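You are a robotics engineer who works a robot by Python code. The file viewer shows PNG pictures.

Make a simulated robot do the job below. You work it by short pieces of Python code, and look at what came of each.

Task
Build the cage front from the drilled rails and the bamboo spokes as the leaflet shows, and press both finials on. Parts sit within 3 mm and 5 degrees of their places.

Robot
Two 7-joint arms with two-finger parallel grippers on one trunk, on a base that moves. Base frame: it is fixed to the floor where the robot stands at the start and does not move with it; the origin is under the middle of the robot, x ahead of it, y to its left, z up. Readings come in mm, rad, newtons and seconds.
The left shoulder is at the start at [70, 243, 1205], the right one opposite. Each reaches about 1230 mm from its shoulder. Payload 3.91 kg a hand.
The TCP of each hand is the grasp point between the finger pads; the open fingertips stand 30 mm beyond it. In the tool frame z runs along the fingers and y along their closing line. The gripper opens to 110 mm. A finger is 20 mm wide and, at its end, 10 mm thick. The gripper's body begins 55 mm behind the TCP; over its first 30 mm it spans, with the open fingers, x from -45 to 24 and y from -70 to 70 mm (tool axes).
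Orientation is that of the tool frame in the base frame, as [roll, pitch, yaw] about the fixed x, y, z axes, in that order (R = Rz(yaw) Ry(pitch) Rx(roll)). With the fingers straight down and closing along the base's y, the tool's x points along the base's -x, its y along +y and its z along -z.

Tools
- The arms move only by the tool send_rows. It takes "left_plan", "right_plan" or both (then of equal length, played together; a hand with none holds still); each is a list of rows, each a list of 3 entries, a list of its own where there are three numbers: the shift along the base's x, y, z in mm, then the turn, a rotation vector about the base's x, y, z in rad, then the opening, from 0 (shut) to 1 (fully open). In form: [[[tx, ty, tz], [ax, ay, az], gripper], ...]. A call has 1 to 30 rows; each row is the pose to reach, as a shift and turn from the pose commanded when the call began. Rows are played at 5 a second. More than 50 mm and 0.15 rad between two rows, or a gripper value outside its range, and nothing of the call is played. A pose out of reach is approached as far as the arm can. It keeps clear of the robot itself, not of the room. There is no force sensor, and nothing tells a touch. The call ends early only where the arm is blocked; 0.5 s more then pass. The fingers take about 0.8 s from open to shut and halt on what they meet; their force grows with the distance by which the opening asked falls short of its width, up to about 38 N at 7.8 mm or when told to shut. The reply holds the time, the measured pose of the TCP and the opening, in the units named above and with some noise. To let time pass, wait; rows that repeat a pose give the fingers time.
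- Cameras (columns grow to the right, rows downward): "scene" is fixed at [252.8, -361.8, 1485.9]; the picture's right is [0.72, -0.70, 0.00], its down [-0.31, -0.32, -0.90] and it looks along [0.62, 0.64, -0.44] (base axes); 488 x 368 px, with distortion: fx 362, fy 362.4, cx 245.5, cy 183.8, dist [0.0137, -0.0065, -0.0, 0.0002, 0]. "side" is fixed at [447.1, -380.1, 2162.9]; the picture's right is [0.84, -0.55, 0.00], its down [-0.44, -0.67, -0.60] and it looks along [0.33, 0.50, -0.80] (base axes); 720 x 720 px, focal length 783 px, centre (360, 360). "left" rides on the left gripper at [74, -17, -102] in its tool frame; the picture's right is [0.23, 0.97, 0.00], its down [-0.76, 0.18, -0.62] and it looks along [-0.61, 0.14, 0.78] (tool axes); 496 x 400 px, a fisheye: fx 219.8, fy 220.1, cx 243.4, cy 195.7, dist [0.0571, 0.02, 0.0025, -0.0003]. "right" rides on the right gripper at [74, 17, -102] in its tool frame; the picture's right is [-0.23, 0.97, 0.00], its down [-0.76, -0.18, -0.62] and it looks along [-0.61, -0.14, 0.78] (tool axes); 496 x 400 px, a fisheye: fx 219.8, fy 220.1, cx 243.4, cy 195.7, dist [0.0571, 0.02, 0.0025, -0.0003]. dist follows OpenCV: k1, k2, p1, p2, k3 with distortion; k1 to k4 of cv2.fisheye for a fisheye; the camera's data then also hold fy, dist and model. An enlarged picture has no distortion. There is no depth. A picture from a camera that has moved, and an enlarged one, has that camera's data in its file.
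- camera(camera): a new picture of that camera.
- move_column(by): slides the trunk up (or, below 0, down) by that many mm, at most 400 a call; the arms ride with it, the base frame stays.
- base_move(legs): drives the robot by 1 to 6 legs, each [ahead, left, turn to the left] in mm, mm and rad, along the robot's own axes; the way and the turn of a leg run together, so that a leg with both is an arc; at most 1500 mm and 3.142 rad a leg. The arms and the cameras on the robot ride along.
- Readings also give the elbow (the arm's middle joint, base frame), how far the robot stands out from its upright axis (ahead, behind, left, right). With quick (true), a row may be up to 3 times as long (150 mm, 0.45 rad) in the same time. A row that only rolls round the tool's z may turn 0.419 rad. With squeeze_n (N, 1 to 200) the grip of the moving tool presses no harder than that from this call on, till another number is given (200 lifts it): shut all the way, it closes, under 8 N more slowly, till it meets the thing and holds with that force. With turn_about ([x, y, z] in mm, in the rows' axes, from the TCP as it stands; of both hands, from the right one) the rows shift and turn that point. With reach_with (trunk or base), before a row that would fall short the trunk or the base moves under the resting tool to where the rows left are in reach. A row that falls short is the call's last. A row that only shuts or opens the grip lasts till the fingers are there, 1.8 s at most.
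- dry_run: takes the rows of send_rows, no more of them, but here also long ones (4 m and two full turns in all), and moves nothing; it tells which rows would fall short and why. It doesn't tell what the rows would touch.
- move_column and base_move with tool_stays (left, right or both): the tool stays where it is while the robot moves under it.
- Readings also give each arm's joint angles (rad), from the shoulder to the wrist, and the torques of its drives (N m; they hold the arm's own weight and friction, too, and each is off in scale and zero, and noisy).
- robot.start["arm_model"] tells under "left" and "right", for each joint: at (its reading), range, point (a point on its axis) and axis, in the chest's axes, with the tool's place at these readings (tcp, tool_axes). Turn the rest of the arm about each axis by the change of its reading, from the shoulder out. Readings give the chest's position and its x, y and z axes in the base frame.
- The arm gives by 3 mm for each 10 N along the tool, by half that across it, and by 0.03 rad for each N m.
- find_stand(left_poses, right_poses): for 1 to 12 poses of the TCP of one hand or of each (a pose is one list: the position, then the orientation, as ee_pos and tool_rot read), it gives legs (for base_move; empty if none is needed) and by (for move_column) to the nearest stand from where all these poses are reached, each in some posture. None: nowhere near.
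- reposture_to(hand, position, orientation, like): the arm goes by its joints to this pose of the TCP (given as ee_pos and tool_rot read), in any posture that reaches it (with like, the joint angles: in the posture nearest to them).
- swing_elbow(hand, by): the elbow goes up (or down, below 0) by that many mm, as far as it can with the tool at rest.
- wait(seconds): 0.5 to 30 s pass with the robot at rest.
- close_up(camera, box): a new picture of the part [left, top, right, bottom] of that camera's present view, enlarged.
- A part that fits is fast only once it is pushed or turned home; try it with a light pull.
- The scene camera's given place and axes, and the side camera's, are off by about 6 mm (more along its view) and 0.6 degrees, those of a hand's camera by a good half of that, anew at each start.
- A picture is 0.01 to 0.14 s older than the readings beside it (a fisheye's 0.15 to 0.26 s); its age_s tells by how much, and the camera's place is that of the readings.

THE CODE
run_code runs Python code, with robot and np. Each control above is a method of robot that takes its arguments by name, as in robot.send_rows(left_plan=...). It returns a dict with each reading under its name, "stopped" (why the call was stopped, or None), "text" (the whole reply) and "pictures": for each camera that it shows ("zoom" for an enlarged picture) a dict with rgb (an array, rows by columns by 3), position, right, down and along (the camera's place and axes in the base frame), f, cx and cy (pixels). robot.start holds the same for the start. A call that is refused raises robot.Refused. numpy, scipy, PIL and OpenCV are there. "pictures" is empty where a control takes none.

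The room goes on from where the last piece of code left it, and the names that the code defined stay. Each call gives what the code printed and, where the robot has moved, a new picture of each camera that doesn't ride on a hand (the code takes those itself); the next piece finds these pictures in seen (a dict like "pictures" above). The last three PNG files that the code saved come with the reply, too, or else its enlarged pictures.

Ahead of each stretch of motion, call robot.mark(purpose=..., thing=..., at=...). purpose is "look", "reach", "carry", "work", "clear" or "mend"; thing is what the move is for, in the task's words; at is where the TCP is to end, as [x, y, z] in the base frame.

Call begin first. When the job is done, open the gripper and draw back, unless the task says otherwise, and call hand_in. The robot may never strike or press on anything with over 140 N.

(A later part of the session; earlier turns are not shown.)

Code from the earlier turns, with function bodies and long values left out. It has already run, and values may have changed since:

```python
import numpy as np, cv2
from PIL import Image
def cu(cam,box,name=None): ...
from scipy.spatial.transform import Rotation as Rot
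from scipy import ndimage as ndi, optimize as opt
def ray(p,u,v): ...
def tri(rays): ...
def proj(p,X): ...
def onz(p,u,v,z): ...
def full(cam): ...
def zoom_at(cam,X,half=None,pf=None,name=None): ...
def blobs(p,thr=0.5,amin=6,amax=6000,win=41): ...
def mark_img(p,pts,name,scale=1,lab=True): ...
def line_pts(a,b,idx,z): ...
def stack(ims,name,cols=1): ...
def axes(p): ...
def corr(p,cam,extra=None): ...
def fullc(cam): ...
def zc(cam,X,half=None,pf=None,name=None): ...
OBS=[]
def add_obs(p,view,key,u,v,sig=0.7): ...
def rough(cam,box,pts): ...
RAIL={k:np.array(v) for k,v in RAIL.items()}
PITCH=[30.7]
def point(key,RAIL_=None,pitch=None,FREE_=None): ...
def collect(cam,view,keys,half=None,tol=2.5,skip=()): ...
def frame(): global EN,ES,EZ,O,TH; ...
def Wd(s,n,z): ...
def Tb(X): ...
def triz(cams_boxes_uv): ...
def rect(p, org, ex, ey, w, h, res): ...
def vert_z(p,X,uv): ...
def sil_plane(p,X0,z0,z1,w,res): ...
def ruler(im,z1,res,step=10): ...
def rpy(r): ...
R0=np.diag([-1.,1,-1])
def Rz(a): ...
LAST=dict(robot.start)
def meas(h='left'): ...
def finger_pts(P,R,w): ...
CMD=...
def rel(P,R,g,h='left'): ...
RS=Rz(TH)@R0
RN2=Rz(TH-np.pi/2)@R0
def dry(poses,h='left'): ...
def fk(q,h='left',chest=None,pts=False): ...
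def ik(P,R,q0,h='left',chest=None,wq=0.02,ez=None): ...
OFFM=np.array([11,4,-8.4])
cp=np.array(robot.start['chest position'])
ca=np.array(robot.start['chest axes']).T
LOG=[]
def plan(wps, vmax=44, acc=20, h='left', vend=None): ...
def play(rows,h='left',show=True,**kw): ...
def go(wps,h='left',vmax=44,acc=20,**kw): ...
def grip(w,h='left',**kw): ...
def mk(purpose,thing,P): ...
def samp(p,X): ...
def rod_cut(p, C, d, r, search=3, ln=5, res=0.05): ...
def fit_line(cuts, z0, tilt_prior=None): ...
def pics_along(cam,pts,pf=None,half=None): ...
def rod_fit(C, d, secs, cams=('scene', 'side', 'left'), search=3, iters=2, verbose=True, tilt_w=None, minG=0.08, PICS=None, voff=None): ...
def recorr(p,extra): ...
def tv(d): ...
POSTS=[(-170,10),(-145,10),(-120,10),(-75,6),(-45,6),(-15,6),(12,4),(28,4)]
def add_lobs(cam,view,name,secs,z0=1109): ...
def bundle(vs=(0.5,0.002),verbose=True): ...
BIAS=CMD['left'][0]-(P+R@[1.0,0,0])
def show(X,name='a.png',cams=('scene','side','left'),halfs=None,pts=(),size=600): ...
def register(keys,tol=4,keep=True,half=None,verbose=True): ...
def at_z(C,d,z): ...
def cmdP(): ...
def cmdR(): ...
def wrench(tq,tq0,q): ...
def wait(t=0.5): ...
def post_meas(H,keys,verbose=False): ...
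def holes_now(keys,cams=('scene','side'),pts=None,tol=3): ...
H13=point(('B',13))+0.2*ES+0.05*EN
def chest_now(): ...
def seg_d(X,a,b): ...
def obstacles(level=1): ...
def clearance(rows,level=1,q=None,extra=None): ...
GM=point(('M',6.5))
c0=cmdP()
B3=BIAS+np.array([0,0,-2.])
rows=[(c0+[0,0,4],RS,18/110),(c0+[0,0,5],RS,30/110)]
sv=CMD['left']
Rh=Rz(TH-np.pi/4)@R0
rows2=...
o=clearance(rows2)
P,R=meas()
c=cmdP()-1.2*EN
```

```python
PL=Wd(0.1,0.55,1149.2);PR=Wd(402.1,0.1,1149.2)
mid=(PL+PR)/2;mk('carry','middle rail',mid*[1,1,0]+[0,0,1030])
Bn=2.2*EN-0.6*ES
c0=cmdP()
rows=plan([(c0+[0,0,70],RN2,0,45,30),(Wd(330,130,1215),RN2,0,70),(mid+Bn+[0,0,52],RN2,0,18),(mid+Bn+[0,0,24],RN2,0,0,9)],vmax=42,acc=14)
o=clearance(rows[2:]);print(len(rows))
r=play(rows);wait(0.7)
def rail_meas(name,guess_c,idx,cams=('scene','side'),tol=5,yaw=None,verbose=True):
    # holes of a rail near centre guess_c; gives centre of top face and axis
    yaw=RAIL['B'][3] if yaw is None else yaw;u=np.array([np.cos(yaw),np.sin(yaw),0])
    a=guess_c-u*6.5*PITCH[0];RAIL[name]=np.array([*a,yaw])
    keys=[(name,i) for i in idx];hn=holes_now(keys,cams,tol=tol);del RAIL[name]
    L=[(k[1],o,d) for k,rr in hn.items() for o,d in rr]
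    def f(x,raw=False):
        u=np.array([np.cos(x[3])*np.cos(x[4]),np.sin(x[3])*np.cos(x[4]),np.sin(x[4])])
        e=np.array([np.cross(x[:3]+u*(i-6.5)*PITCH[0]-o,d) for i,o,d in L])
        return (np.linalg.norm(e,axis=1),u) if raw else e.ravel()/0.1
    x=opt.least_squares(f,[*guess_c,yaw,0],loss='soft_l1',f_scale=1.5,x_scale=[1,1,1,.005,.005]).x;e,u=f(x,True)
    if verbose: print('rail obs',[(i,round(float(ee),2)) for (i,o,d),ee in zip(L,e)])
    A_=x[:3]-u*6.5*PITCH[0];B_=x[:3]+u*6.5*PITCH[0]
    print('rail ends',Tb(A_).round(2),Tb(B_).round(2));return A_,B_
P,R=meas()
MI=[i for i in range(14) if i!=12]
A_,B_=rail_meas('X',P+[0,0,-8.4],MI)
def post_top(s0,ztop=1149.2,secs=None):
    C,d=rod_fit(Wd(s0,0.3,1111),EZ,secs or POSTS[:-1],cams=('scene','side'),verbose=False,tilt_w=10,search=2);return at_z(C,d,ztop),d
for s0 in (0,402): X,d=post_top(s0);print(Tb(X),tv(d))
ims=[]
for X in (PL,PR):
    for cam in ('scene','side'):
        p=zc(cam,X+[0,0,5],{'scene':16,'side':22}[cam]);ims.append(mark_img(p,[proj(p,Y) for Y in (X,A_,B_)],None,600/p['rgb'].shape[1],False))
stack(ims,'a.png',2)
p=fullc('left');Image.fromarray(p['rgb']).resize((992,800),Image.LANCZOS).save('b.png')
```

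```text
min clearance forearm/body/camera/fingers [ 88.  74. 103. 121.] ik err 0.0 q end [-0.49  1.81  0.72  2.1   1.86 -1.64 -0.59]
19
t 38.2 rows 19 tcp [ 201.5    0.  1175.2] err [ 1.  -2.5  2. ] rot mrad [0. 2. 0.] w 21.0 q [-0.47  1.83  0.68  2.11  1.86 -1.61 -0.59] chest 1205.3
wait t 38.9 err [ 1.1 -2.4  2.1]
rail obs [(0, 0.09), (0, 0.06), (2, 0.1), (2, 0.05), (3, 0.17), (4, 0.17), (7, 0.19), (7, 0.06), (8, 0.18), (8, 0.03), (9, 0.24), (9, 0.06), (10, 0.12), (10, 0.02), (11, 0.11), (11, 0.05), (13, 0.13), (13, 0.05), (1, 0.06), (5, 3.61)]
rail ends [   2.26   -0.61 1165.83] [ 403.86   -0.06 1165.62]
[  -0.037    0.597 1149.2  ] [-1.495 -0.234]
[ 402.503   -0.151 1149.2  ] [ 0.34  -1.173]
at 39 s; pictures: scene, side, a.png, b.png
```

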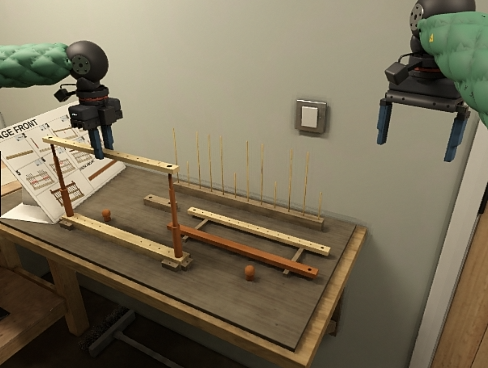

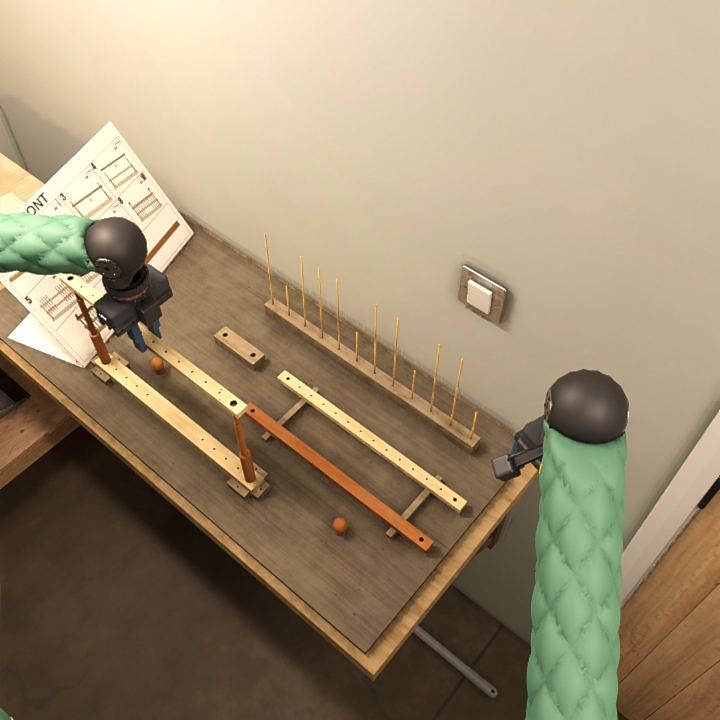

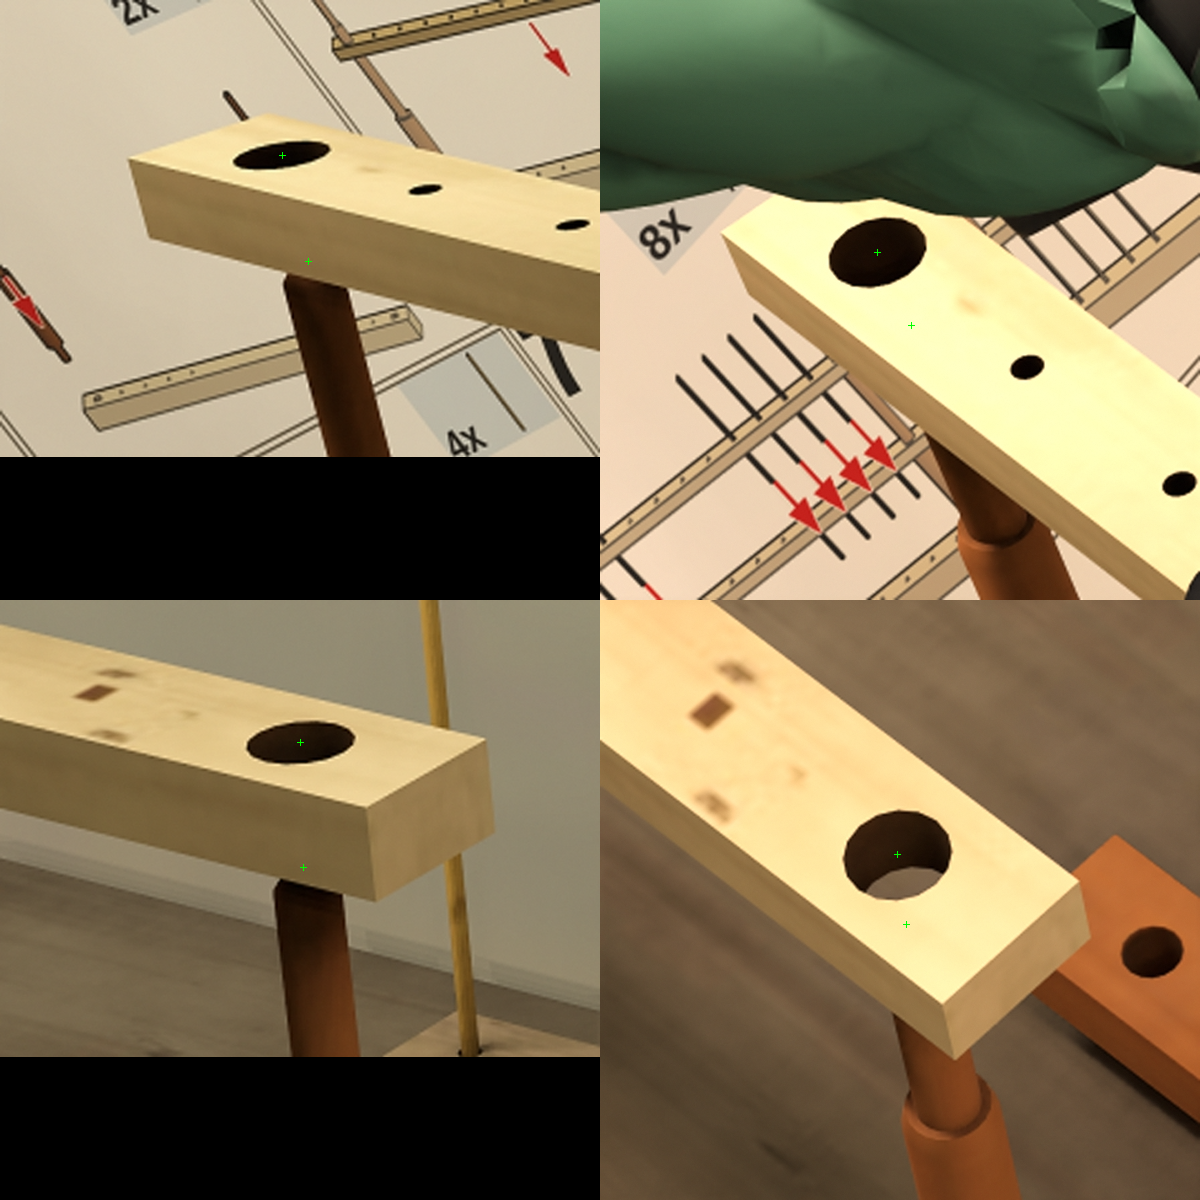

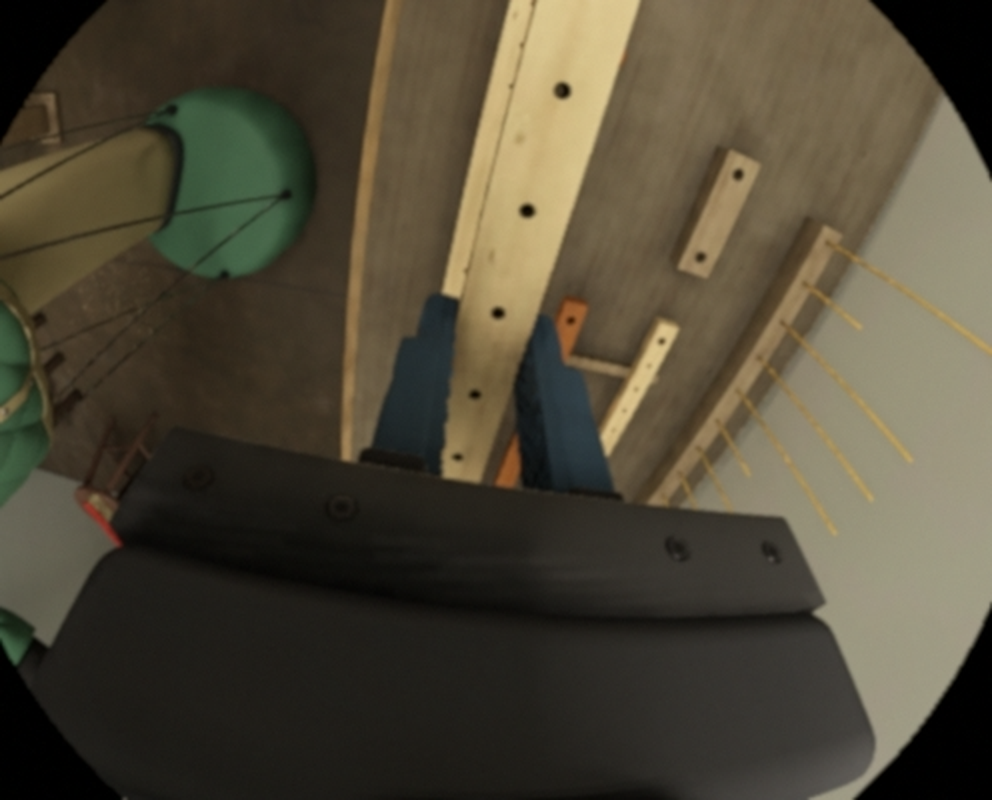

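```python
def rail_corr(A_,B_,TL,TR,level=True):
    u=(B_-A_)/np.linalg.norm(B_-A_);w=TR-TL;w=w/np.linalg.norm(w)
    rv=np.cross(u,w)
    if not level: rv=np.array([0,0,rv[2]])
    sh=(TL+TR)/2-(A_+B_)/2;sh[2]=0
    print('shift',(sh@ES).round(2),(sh@EN).round(2),'turn mrad',(rv@EN*1000).round(1),(rv[2]*1000).round(1))
    return sh,Rot.from_rotvec(rv).as_matrix()
sh,dR=rail_corr(A_,B_,Wd(0,0.6,1149.2),Wd(402.4,-0.1,1149.2))
c0=cmdP()+sh;R1=dR@cmdR()
r=play([(c0+[0,0,-z],R1,0) for z in (0.5,2.5,6,11,19,28,35,39,40)]);wait(0.5)
P,R=meas();A_,B_=rail_meas('X',P+[0,0,-9.4],MI)
for s0 in (0,402): X,d=post_top(s0,1111,POSTS[:5]);print(Tb(X),tv(d))
```

```text
shift -1.86 0.59 turn mrad -0.5 -3.1
t 41.1 rows 9 tcp [ 197.6    0.5 1134.6] err [-1.  -2.6  1.4] rot mrad [0. 3. 3.] w 21.0 q [-0.52  1.8   0.67  2.13  1.8  -1.58 -0.59] chest 1205.2
wait t 41.6 err [-0.7 -2.6  1.3]
rail obs [(1, 0.06), (1, 0.14), (3, 0.12), (4, 0.16), (7, 0.12), (7, 0.02), (8, 0.09), (8, 0.06), (9, 0.1), (9, 0.0), (10, 0.16), (10, 0.01), (11, 0.2), (11, 0.05), (13, 0.51), (0, 1.07), (2, 0.12)]
rail ends [  -0.44   -1.22 1125.52] [ 401.16   -0.45 1125.55]
[   0.062    0.553 1111.   ] [-1.668 -0.383]
[ 402.527   -0.164 1111.   ] [ 1.089 -1.783]
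at 42 s; pictures: scene, side, 452_zoom.png, 453_zoom.png, 455_zoom.png
```

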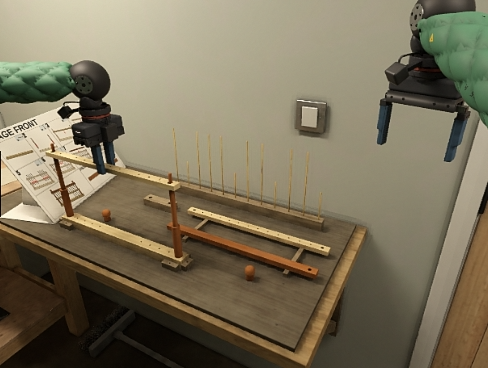

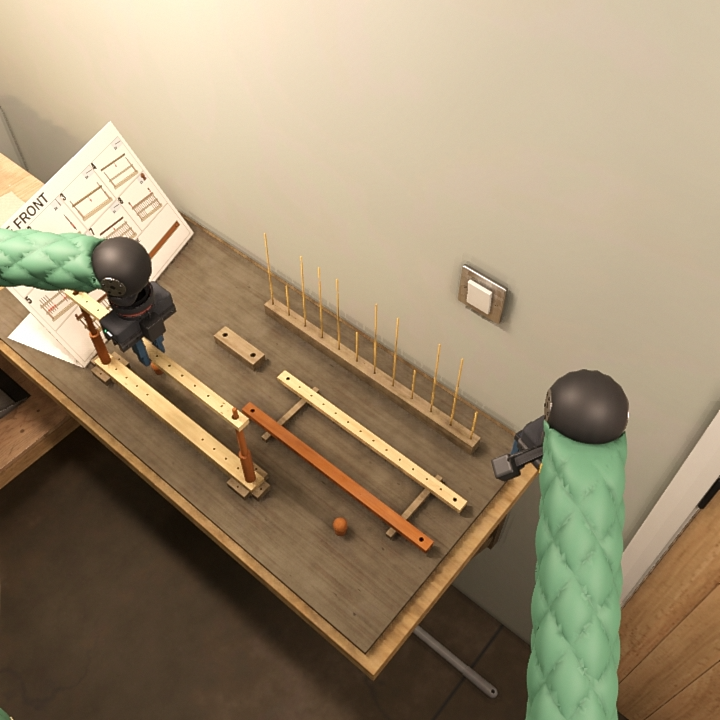

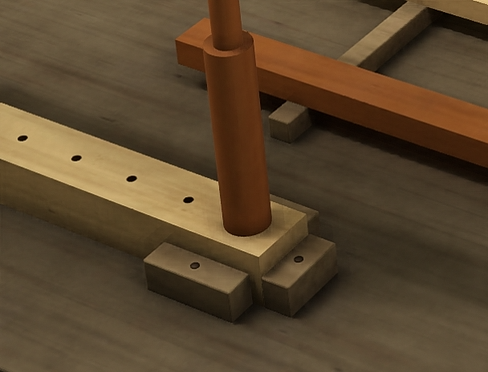

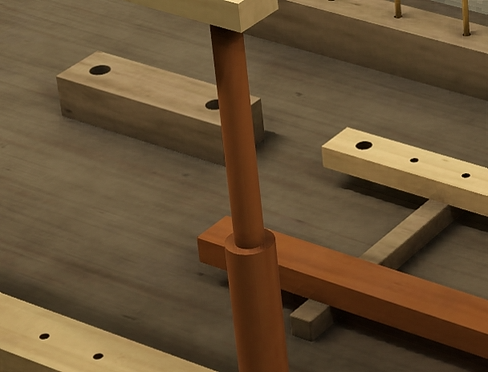

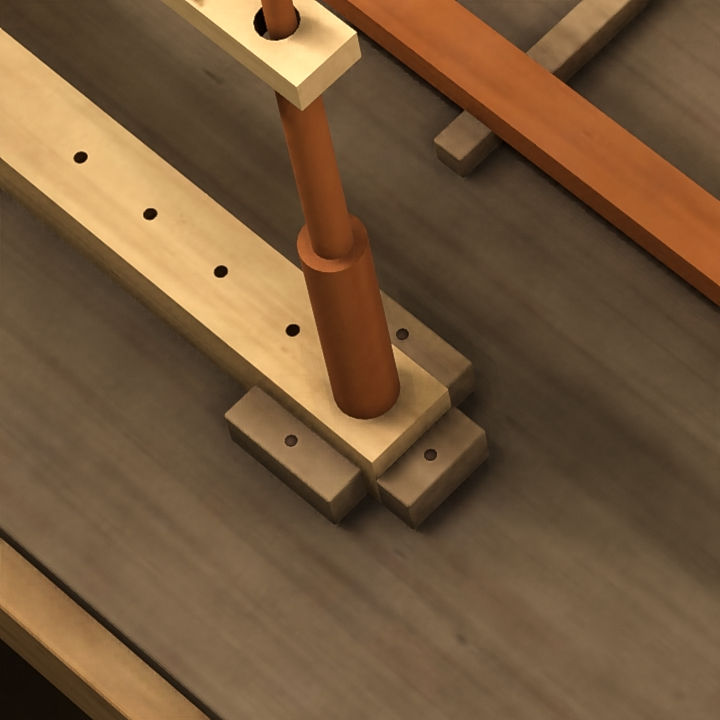

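```python
sh,dR=rail_corr(A_,B_,Wd(0.05,0.55,1111),Wd(402.4,-0.1,1111))
c0=cmdP()+sh;R1=dR@cmdR()
r=play([(c0+[0,0,-z],R1,0) for z in (0.3,1.5,3.5,6,9,12)])
P,R=meas();A_,B_=rail_meas('X',P+[0,0,-9.4],MI[1:-1])
for s0 in (0,402): X,d=post_top(s0,1111,POSTS[:5]);print(Tb(X),tv(d))
def ends(z,name='a.png'):
    ims=[]
    for X in (Wd(0,0,z),Wd(402,0,z)):
        for cam in ('scene','side'):
            p=zc(cam,X,{'scene':16,'side':22}[cam]);ims.append(mark_img(p,[],None,500/p['rgb'].shape[1],False))
    stack(ims,name,2)
ends(1111)
```

```text
shift 0.87 1.06 turn mrad 0.1 -3.5
t 43.0 rows 6 tcp [ 199.9    4.8 1123.9] err [0.4 0.6 2.7] rot mrad [-2. 12. -0.] w 21.0 q [-0.54  1.81  0.66  2.13  1.79 -1.56 -0.59] chest 1205.2
rail obs [(2, 0.01), (2, 0.02), (3, 0.05), (4, 0.04), (5, 0.28), (7, 0.07), (7, 0.07), (8, 0.11), (8, 0.07), (9, 0.02), (9, 0.03), (1, 0.03), (10, 0.06)]
rail ends [   0.41    3.8  1122.72] [ 401.67    2.4  1106.16]
[  -0.667    1.534 1111.   ] [-3.619  3.928]
[ 401.222    2.574 1111.   ] [-5.606 13.267]
at 43 s; pictures: scene, side, a.png
```

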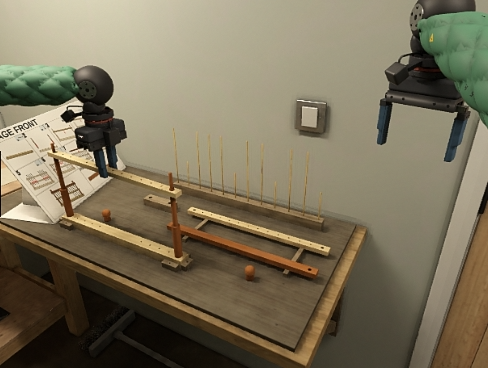

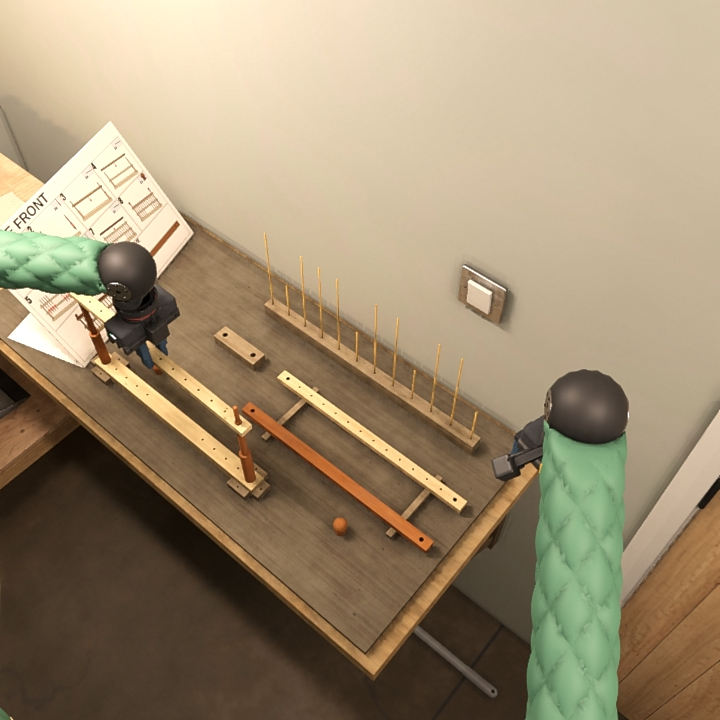

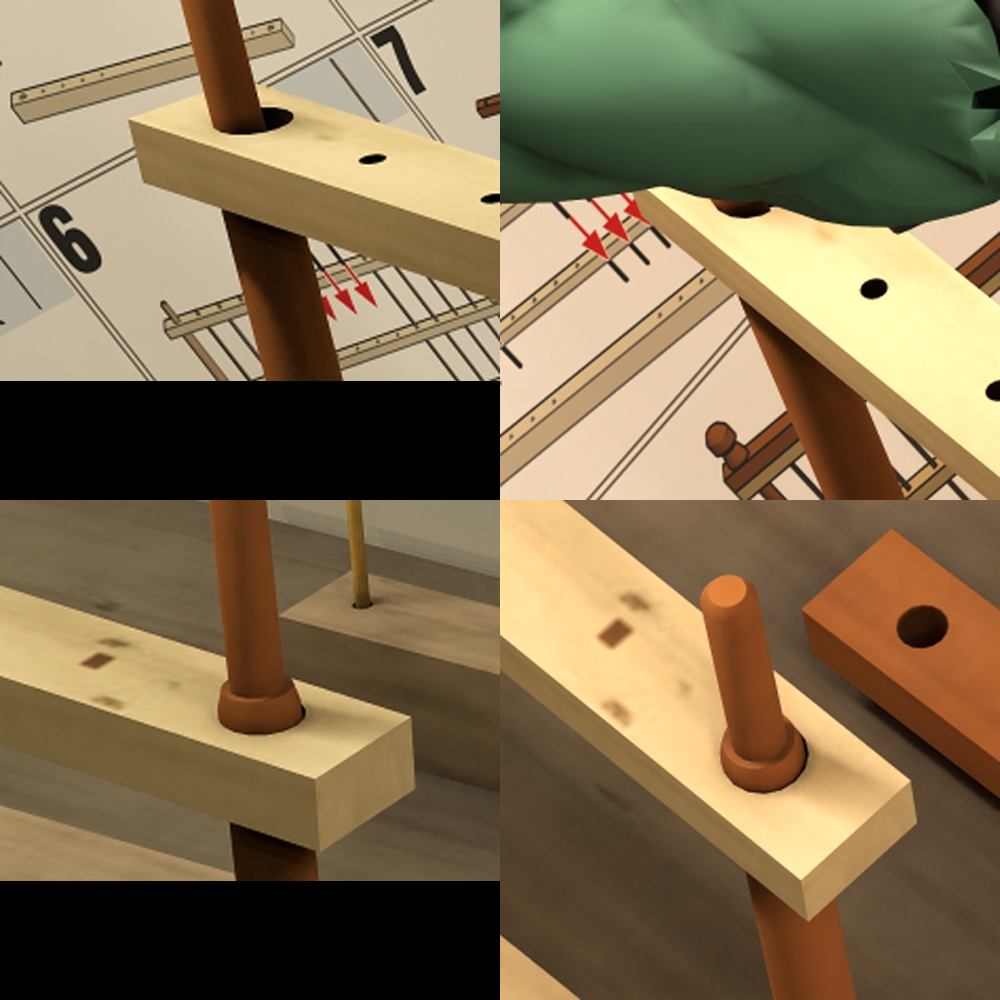

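```python
print(LAST['text'])
r=wait(0.5);print(r['text'])
P,R=meas();A_,B_=rail_meas('X',(A_+B_)/2,MI[1:-1],tol=8)
for s0 in (0,402): X,d=post_top(s0,1111,POSTS[:5]);print(Tb(X),tv(d))
for L in LOG[-8:]: print(L[0],(Tb(L[3])-Tb(L[1])).round(1),np.round(L[5],3),L[6])
```

```text
time_s: 43.0
left_ee_pos: [592.6, 477.1, 1123.9]
left_tool_rot: [-3.14, -0.012, 1.858]
left_width: 21.0
left_joint angles: [-0.536, 1.813, 0.658, 2.126, 1.791, -1.557, -0.593]
left_joint torques: [24.51, 31.77, 16.05, -5.91, -0.12, 0.26, -0.24]
left_elbow: [172.4, 764.0, 1319.8]
right_ee_pos: [902.0, -129.5, 1267.3]
right_tool_rot: [-3.136, -0.003, 3.141]
right_width: 110.1
right_joint angles: [1.688, 0.478, -1.248, 1.325, -1.566, 1.957, -2.278]
right_joint torques: [53.02, 0.77, 13.33, -0.1, -0.4, 0.24, 0.05]
right_elbow: [562.6, -458.6, 1275.4]
left joints allow a turn about the tool's z of: [2.269, -3.665]
trunk travel left (down, up): [-650.0, 290.0]
robot x, y, heading: [-1.1, 0.8, 0.002]
stands out: [968.0, 270.0, 858.0, 553.0]
chest position: [10.6, 2.0, 1205.2]
chest axes: [[1.0, 0.0, -0.0091], [0.0, 1.0, -0.0026], [0.0091, 0.0026, 1.0]]
wait t 43.5 err [0.4 0.4 2.9]
time_s: 43.5
left_ee_pos: [592.4, 477.0, 1124.1]
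left_tool_rot: [-3.14, -0.011, 1.858]
left_width: 21.0
left_joint angles: [-0.536, 1.813, 0.658, 2.126, 1.791, -1.557, -0.593]
left_joint torques: [23.79, 32.42, 16.75, -7.04, -0.04, 0.15, -0.3]
left_elbow: [172.4, 764.0, 1319.8]
right_ee_pos: [901.9, -129.5, 1267.4]
right_tool_rot: [-3.138, -0.003, 3.141]
right_width: 110.1
right_joint angles: [1.688, 0.478, -1.248, 1.325, -1.566, 1.957, -2.278]
right_joint torques: [53.1, 0.16, 13.93, -0.76, -0.47, 0.31, -0.06]
right_elbow: [562.6, -458.6, 1275.4]
trunk travel left (down, up): [-650.0, 290.0]
robot x, y, heading: [-1.1, 0.8, 0.002]
stands out: [968.0, 270.0, 858.0, 553.0]
chest position: [10.5, 2.0, 1205.2]
chest axes: [[1.0, 0.0, -0.009], [0.0, 1.0, -0.0026], [0.009, 0.0026, 1.0]]
rail obs [(1, 0.1), (1, 0.04), (2, 0.03), (2, 0.04), (3, 0.13), (4, 0.03), (5, 0.25), (7, 0.08), (7, 0.02), (8, 0.04), (8, 0.01), (9, 0.09), (9, 0.04), (10, 0.08), (10, 0.05), (11, 0.04), (11, 0.02)]
rail ends [   0.39    3.64 1122.8 ] [ 401.64    2.38 1106.09]
[  -0.872    1.457 1111.   ] [-4.89   3.586]
[ 401.254    2.321 1111.   ] [-5.27  11.769]
33.0 [ 0.8 -2.1  1. ] [-1.138  2.531  0.787  1.691  1.895 -1.031 -0.424] [51.33, 6.28, 15.83, -7.99, -0.28, -0.01, -0.22]
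33.8 [ 0.3 -2.   1.3] [-1.138  2.529  0.787  1.689  1.897 -1.033 -0.426] [49.7, 6.82, 14.29, -7.63, -0.18, 0.08, -0.2]
38.2 [ 1.  -2.5  2. ] [-0.468  1.833  0.682  2.107  1.864 -1.614 -0.59 ] [24.86, 33.98, 17.67, -7.54, -0.35, 0.05, -0.29]
38.9 [ 1.1 -2.4  2.1] [-0.468  1.833  0.682  2.107  1.864 -1.614 -0.59 ] [25.58, 33.9, 17.13, -6.77, -0.29, -0.09, -0.23]
41.1 [-1.  -2.6  1.4] [-0.52   1.803  0.67   2.129  1.805 -1.576 -0.586] [24.18, 32.68, 17.48, -5.39, -0.4, -0.19, -0.09]
41.6 [-0.7 -2.6  1.3] [-0.52   1.803  0.67   2.129  1.805 -1.574 -0.585] [24.2, 31.82, 17.42, -6.4, -0.32, 0.14, -0.16]
43.0 [0.4 0.6 2.7] [-0.536  1.813  0.658  2.126  1.791 -1.557 -0.593] [24.51, 31.77, 16.05, -5.91, -0.12, 0.26, -0.24]
43.5 [0.4 0.4 2.9] [-0.536  1.813  0.658  2.126  1.791 -1.557 -0.593] [23.79, 32.42, 16.75, -7.04, -0.04, 0.15, -0.3]
at 44 s; pictures: scene, side, 500_zoom.png, 501_zoom.png, 503_zoom.png
```

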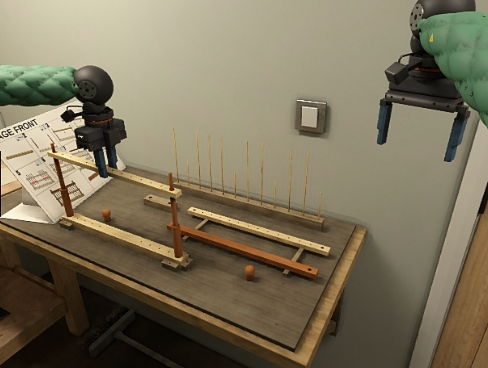

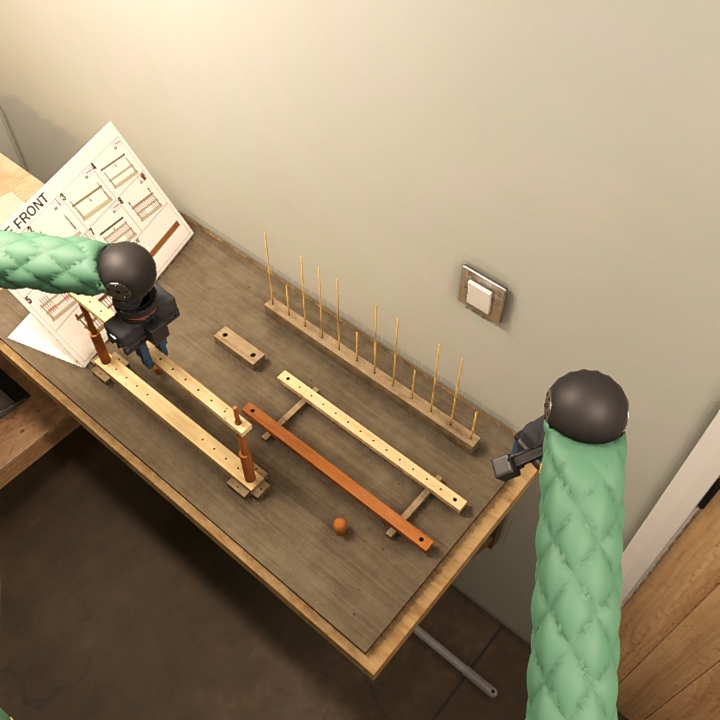

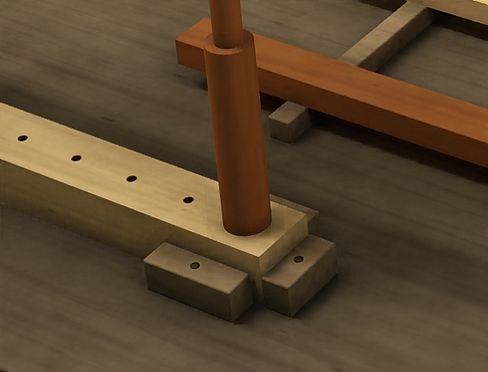

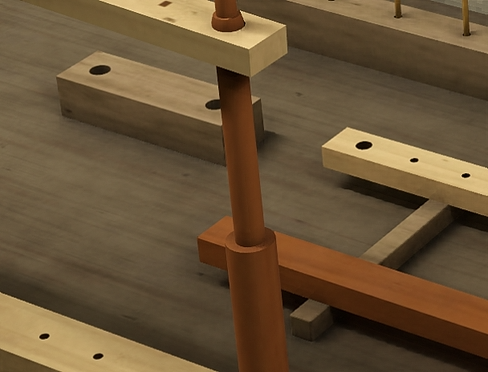

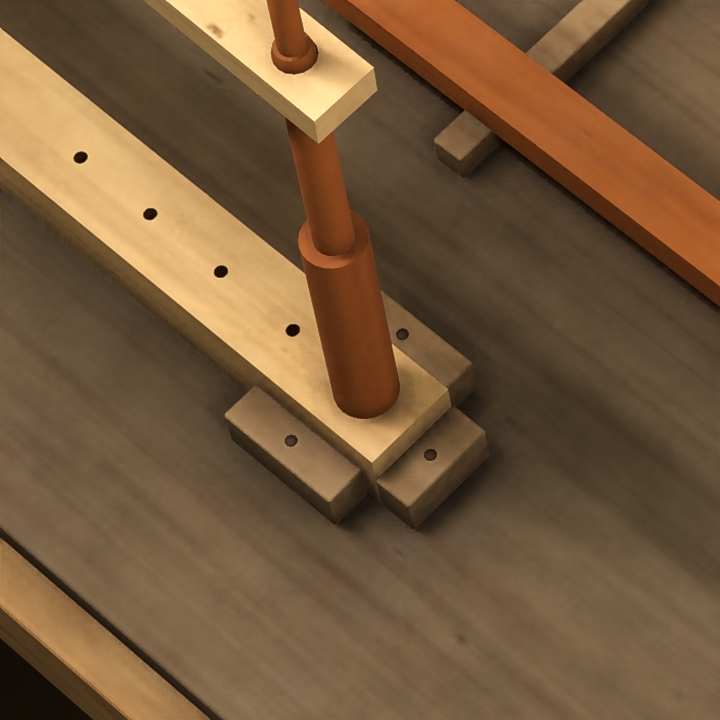

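```python
Bm=np.stack([ES,EN,EZ],1)
for L in LOG:
    p,r_=fk(L[5],chest=(cp+OFFM,ca))
    print(L[0],'fk-cmd',((p-L[1])@Bm).round(1),(1000*Rot.from_matrix(r_@L[2].T).as_rotvec()@Bm).round(0),' read-cmd',((L[3]-L[1])@Bm).round(1),(1000*Rot.from_matrix(L[4]@L[2].T).as_rotvec()@Bm).round(0),' read-fk',((L[3]-p)@Bm).round(1),(1000*Rot.from_matrix(L[4]@r_.T).as_rotvec()@Bm).round(0))
q=np.array(LOG[-1][5]);Pt,_,pp_,jj=fk(q,pts=True)
for i in range(7): print(i+1,'mm per 10 mrad',(np.cross(jj[i],Pt-pp_[i])@Bm*0.01).round(1),'axis',(jj[i]@Bm).round(2))
```

```text
2.4 fk-cmd [-1.3 -3.4  2.7] [ 9.  2. -0.]  read-cmd [ 0.2 -2.9 -0.2] [-2.  4. -2.]  read-fk [ 1.5  0.5 -2.9] [-11.   1.  -2.]
4.1 fk-cmd [-1.5 -3.2  4. ] [ 3.  3. -2.]  read-cmd [-0.  -3.2  1.1] [-8.  3. -3.]  read-fk [ 1.5 -0.  -2.9] [-11.  -0.  -1.]
4.9 fk-cmd [-1.6 -2.1  4.4] [11.  5. -2.]  read-cmd [ 0.3 -2.3  1.3] [ 1.  5. -2.]  read-fk [ 1.9 -0.3 -3.1] [-10.  -0.   0.]
8.5 fk-cmd [-0.2 -1.3  2.9] [6. 0. 3.]  read-cmd [ 0.6 -2.2  4. ] [-5. -4.  1.]  read-fk [ 0.8 -0.9  1.1] [-11.  -4.  -2.]
9.7 fk-cmd [-0.1 -0.5  6.3] [7. 3. 2.]  read-cmd [ 1.2 -2.1  9.3] [1. 4. 0.]  read-fk [ 1.3 -1.7  3.1] [-6.  0. -2.]
10.6 fk-cmd [ 0.3 -2.1  2.6] [ 6. -1.  4.]  read-cmd [ 0.9 -3.2  3.4] [-4. -2.  2.]  read-fk [ 0.7 -1.2  0.8] [-10.  -1.  -2.]
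11.1 fk-cmd [ 0.5 -1.9  2.4] [5. 0. 3.]  read-cmd [ 0.9 -2.8  3.1] [-4. -2.  2.]  read-fk [ 0.4 -0.9  0.8] [-9. -2. -0.]
12.7 fk-cmd [ 1.3 -0.7  1.1] [5. 2. 3.]  read-cmd [ 1.7 -2.2  2.3] [-3.  2.  3.]  read-fk [ 0.3 -1.5  1.2] [-8. -0.  1.]
13.8 fk-cmd [0.6 0.1 6.2] [9. 1. 4.]  read-cmd [ 1.4 -2.3  7. ] [-1.  3.  1.]  read-fk [ 0.8 -2.4  0.8] [-10.   2.  -3.]
15.1 fk-cmd [ 1.2 -0.9  2.6] [8. 0. 4.]  read-cmd [ 1.2 -2.   1.9] [-3.  1.  1.]  read-fk [-0.1 -1.1 -0.7] [-11.   0.  -2.]
19.1 fk-cmd [-1.4 -4.7  4.4] [ 6. -1.  4.]  read-cmd [-0.5 -3.7  2.9] [-4. -1.  2.]  read-fk [ 0.9  1.  -1.5] [-10.   1.  -1.]
19.8 fk-cmd [-0.6 -3.7  3.6] [ 5. -1.  2.]  read-cmd [-0.1 -3.9  1.7] [-6. -1.  2.]  read-fk [ 0.5 -0.3 -1.9] [-11.   0.   0.]
22.9 fk-cmd [-2.3 -3.8 -0. ] [ 4. -2.  4.]  read-cmd [ 0.5 -3.5  1.6] [-4. -1.  2.]  read-fk [2.8 0.3 1.6] [-8.  2. -1.]
23.5 fk-cmd [-2.1 -3.3  0.3] [ 5. -2.  4.]  read-cmd [ 0.4 -3.3  1.9] [-6. -1.  2.]  read-fk [2.5 0.  1.7] [-11.   1.  -2.]
24.9 fk-cmd [-1.7 -3.4  1.4] [7. 0. 4.]  read-cmd [ 0.7 -2.7  1.9] [-4.  2.  2.]  read-fk [2.4 0.7 0.5] [-11.   1.  -1.]
26.1 fk-cmd [-1.9 -3.   3.6] [10. -2.  3.]  read-cmd [ 0.3 -4.2  6. ] [ 3. -1.  3.]  read-fk [ 2.2 -1.2  2.4] [-7.  1.  1.]
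27.0 fk-cmd [-0.8 -2.8  2. ] [ 8. -3.  2.]  read-cmd [ 1.2 -3.7  2.6] [-1. -0.  1.]  read-fk [ 2.  -0.9  0.6] [-9.  2. -0.]
31.2 fk-cmd [-2.4 -2.1  5.9] [12.  0.  2.]  read-cmd [ 1.  -2.4  3.3] [2. 2. 0.]  read-fk [ 3.4 -0.3 -2.6] [-11.   2.  -2.]
33.0 fk-cmd [-2.  -2.   3.9] [13. -1. -0.]  read-cmd [ 0.8 -2.1  1. ] [2. 2. 0.]  read-fk [ 2.8 -0.1 -2.9] [-11.   3.   0.]
33.8 fk-cmd [-3.5 -1.   4.2] [11. -1.  2.]  read-cmd [ 0.3 -2.   1.3] [0. 2. 0.]  read-fk [ 3.8 -0.9 -2.9] [-11.   3.  -2.]
38.2 fk-cmd [ 0.8 -1.9  1.2] [10.  1. -0.]  read-cmd [ 1.  -2.5  2. ] [0. 2. 0.]  read-fk [ 0.2 -0.6  0.8] [-10.   1.   0.]
38.9 fk-cmd [ 0.8 -1.9  1.2] [10.  1. -0.]  read-cmd [ 1.1 -2.4  2.1] [0. 2. 0.]  read-fk [ 0.3 -0.5  0.9] [-10.   1.   0.]
41.1 fk-cmd [-1.  -2.1  0.3] [10.  3.  4.]  read-cmd [-1.  -2.6  1.4] [0. 3. 3.]  read-fk [-0.  -0.5  1.1] [-9. -0. -1.]
41.6 fk-cmd [-0.7 -1.9  0.3] [11.  1.  5.]  read-cmd [-0.7 -2.6  1.3] [0. 3. 3.]  read-fk [-0.  -0.7  1. ] [-10.   2.  -2.]
43.0 fk-cmd [-0.9  0.8  0.9] [ 9. 12.  0.]  read-cmd [0.4 0.6 2.7] [-2. 12. -0.]  read-fk [ 1.3 -0.2  1.8] [-10.   1.  -0.]
43.5 fk-cmd [-0.9  0.8  0.9] [ 9. 12.  0.]  read-cmd [0.4 0.4 2.9] [-2. 11. -0.]  read-fk [ 1.3 -0.4  2. ] [-10.  -0.  -0.]
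1 mm per 10 mrad [0.2 0.7 5.1] axis [ 0.96 -0.29  0.  ]
2 mm per 10 mrad [2.2 0.6 2. ] axis [ 0.25  0.82 -0.51]
3 mm per 10 mrad [1.4 0.8 4.7] axis [ 0.89 -0.4  -0.21]
4 mm per 10 mrad [ 2.7 -4.1 -1.2] axis [-0.14  0.18 -0.97]
5 mm per 10 mrad [ 1.1 -1.6 -0. ] axis [-0.83 -0.55  0.02]
6 mm per 10 mrad [ 1.6  1.1 -0. ] axis [ 0.55 -0.83 -0.01]
7 mm per 10 mrad [-0.  0.  0.] axis [ 0.01 -0.01  1.  ]
at 44 s; pictures: none, as the robot has not moved
```

```python
mk('mend','middle rail',meas()[0]-2.8*EN)
c0=cmdP();R1=cmdR()
r=play([(c0-1.4*EN,R1,0),(c0-2.8*EN+0.2*ES,R1,0)]);wait(0.5)
P,R=meas();A_,B_=rail_meas('X',(A_+B_)/2-2.8*EN,MI[1:-1],tol=8)
for s0 in (0,402): X,d=post_top(s0,1111,POSTS[:5]);print(Tb(X),tv(d))
print(LAST['left_joint angles'],LAST['left_joint torques'])
ends(1111)
```

```text
t 44.2 rows 2 tcp [ 199.3    1.1 1123.5] err [-0.4 -0.2  2.3] rot mrad [-1. 11. -0.] w 21.0 q [-0.53  1.81  0.66  2.13  1.79 -1.56 -0.59] chest 1205.2
wait t 44.7 err [-0.5 -0.2  2.3]
rail obs [(1, 0.04), (1, 0.03), (2, 0.06), (2, 0.05), (3, 0.12), (4, 0.04), (5, 0.44), (5, 0.66), (7, 0.04), (7, 0.02), (8, 0.03), (8, 0.03), (9, 0.04), (9, 0.01), (10, 0.07), (10, 0.02), (11, 0.08), (11, 0.05)]
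rail ends [   0.      0.5  1122.65] [ 401.25   -1.08 1105.88]
[  -1.187   -1.69  1111.   ] [ -9.084 -11.317]
[ 401.193   -1.179 1111.   ] [-4.917 -7.307]
[-0.531, 1.806, 0.656, 2.133, 1.789, -1.562, -0.59] [23.62, 31.15, 16.1, -5.61, -0.13, 0.19, -0.18]
at 45 s; pictures: scene, side, a.png
```

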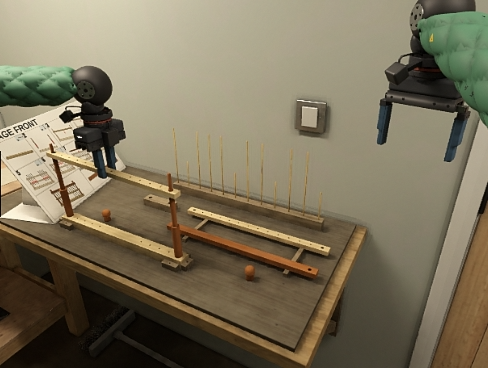

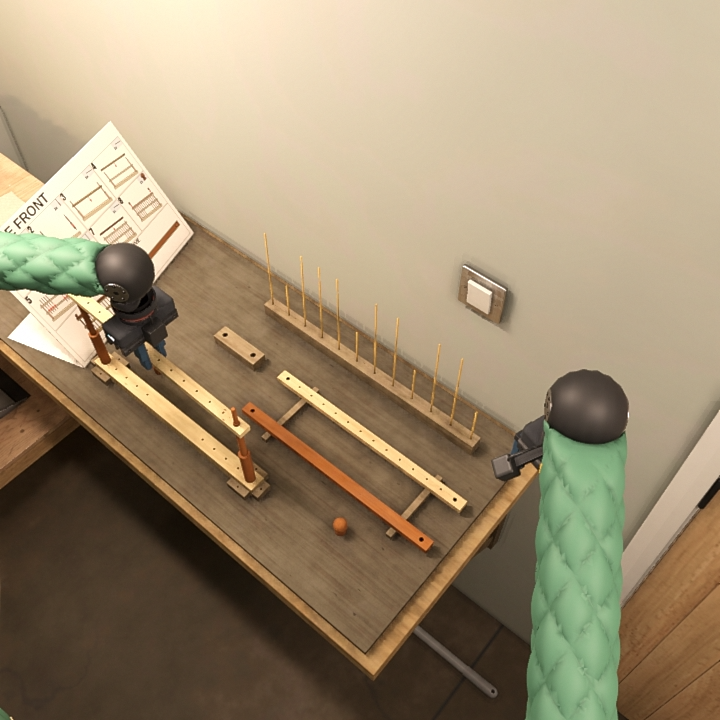

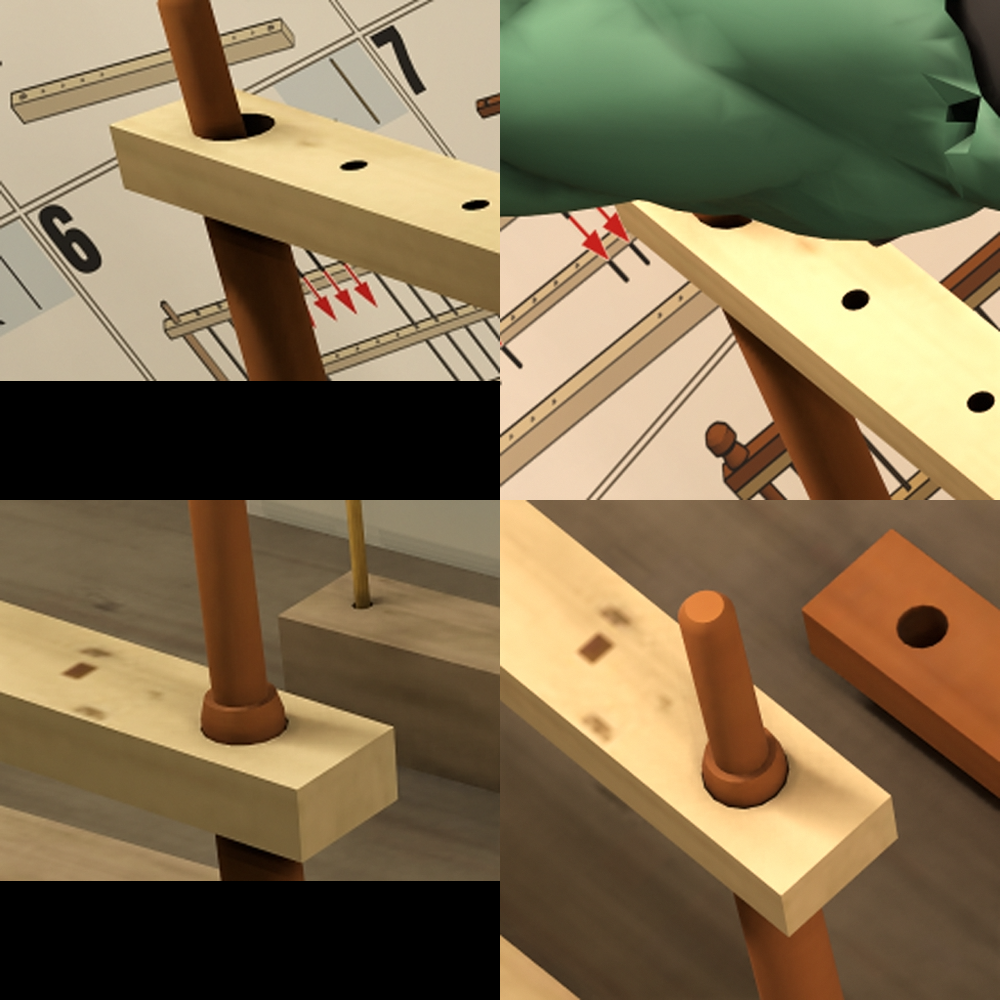

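```python
c0=cmdP();R1=cmdR()
r=play([(c0+[0,0,3]+0.3*EN,R1,0),(c0+[0,0,5.5]+0.5*EN+0.3*ES,R1,0)]);wait(0.6)
P,R=meas();A_,B_=rail_meas('X',(A_+B_)/2+[0,0,4],MI[1:-1],tol=8)
for s0 in (0,402): X,d=post_top(s0,1111,POSTS[:5]);print(Tb(X),tv(d))
print(LAST['left_joint angles'],LAST['left_joint torques'])
ends(1111)
```

```text
t 45.4 rows 2 tcp [ 199.5    0.5 1129.6] err [-0.5 -1.3  2.9] rot mrad [-0.  0. -1.] w 21.0 q [-0.52  1.8   0.66  2.13  1.8  -1.56 -0.59] chest 1205.2
wait t 46.0 err [-0.4 -1.1  2.8]
rail obs [(1, 0.04), (1, 0.15), (2, 0.03), (2, 0.1), (3, 0.17), (4, 0.11), (5, 0.43), (7, 0.02), (7, 0.04), (8, 0.04), (8, 0.01), (9, 0.06), (9, 0.02), (10, 0.11), (10, 0.02), (11, 0.1), (11, 0.07)]
rail ends [   0.47    0.32 1125.43] [ 401.88   -1.07 1112.87]
[  -0.046    0.5   1111.   ] [-3.581  0.626]
[ 401.613   -0.658 1111.   ] [-3.551 -3.494]
[-0.524, 1.805, 0.66, 2.131, 1.799, -1.562, -0.593] [25.39, 33.46, 17.07, -6.16, -0.24, -0.02, -0.13]
at 46 s; pictures: scene, side, a.png
```

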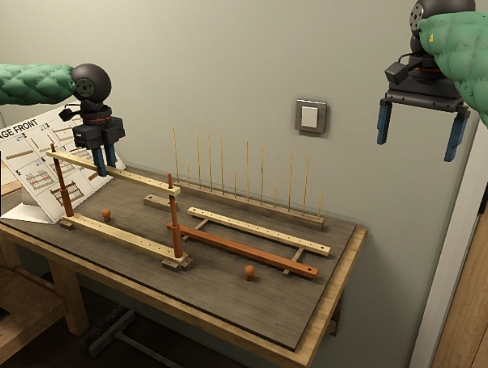

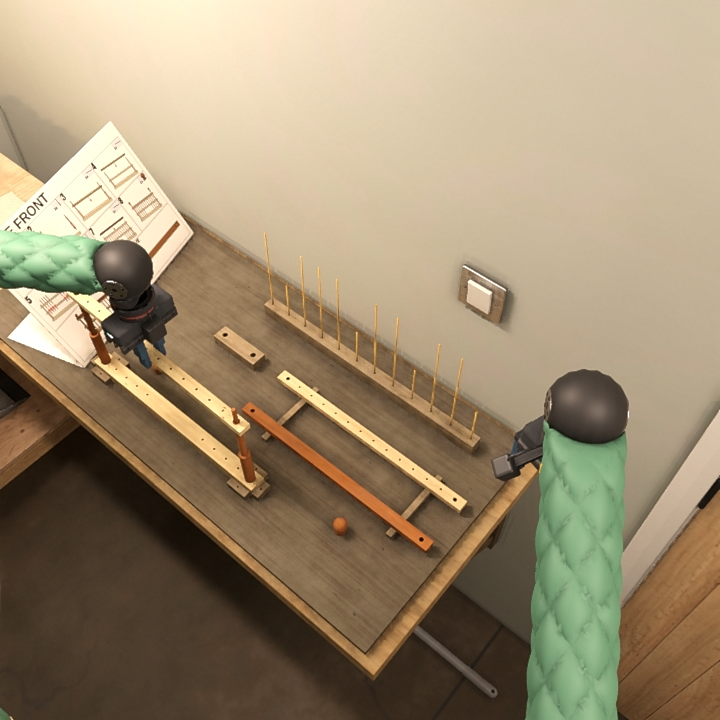

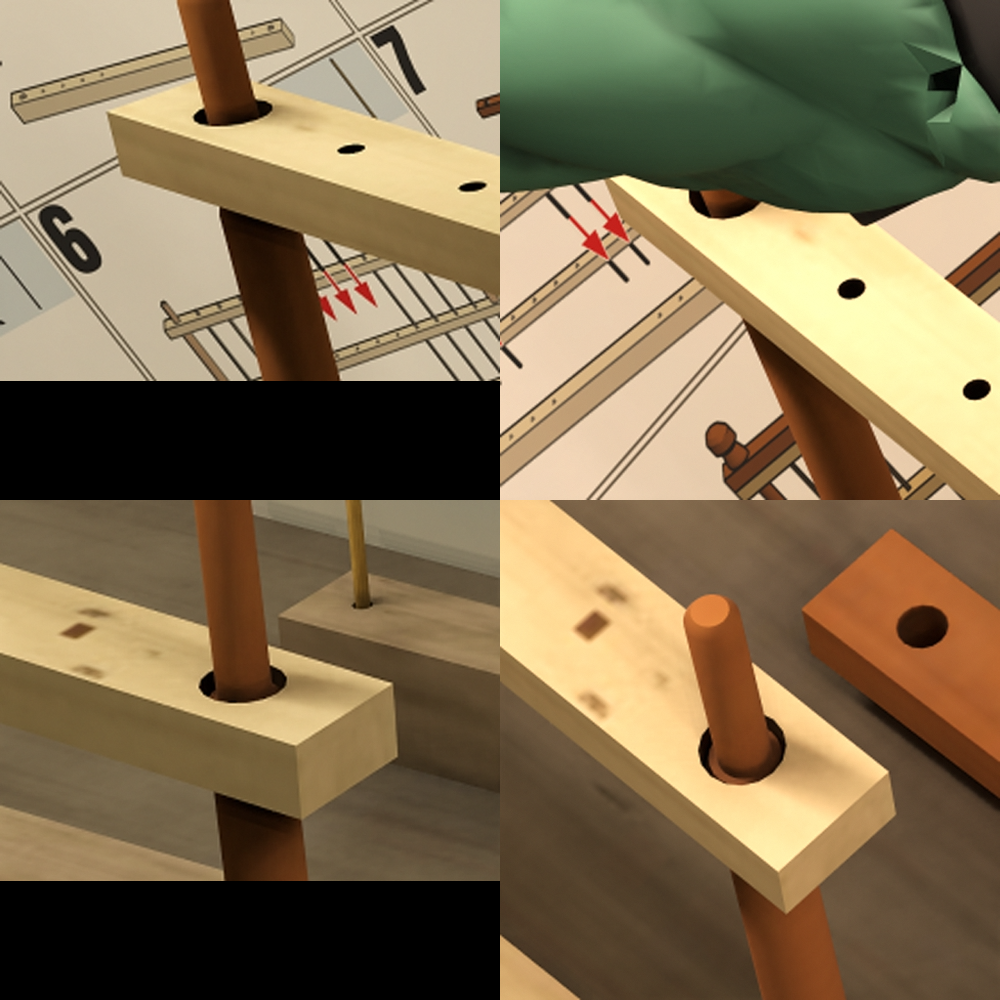

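```python
def about(Pc,Rc,pivot_from_tcp,rv):
    D=Rot.from_rotvec(rv).as_matrix();return Pc+pivot_from_tcp-D@pivot_from_tcp,D@Rc
P,R=meas();ang=np.arctan2(A_[2]-B_[2],401.6);piv=B_-[0,0,5]-P;c0=cmdP()-0.3*ES;R1=cmdR()
rows=[(*about(c0,R1,piv,-EN*ang*f),0) for f in (0.15,0.35,0.55,0.8,1)]
r=play(rows);wait(0.5)
P,R=meas();A_,B_=rail_meas('X',(A_+B_)/2+[0,0,-6],MI[1:-1],tol=8)
for s0 in (0,402): X,d=post_top(s0,1111,POSTS[:5]);print(Tb(X),tv(d))
print(LAST['left_joint angles'],LAST['left_joint torques'])
ends(1111)
```

```text
t 47.3 rows 5 tcp [ 199.4   -0.3 1120.9] err [ 0.3 -2.1  0.5] rot mrad [ 2.  5. -0.] w 21.0 q [-0.53  1.78  0.66  2.14  1.8  -1.54 -0.6 ] chest 1205.2
wait t 47.8 err [ 0.4 -2.2  0.6]
rail obs [(2, 0.06), (2, 0.06), (3, 0.13), (4, 0.07), (5, 0.65), (5, 7.13), (7, 0.16), (7, 0.04), (8, 0.03), (8, 0.02), (9, 0.04), (9, 0.04), (10, 0.08), (10, 0.06), (11, 0.09), (11, 0.03), (1, 0.1)]
rail ends [   1.03   -0.57 1112.92] [ 402.63   -2.53 1111.96]
[   0.814   -0.615 1111.   ] [ 0.737 -5.446]
[ 402.16    -2.048 1111.   ] [ -0.562 -10.424]
[-0.527, 1.787, 0.656, 2.136, 1.799, -1.541, -0.599] [24.26, 33.41, 17.3, -5.76, -0.25, 0.17, -0.24]
at 48 s; pictures: scene, side, a.png
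```

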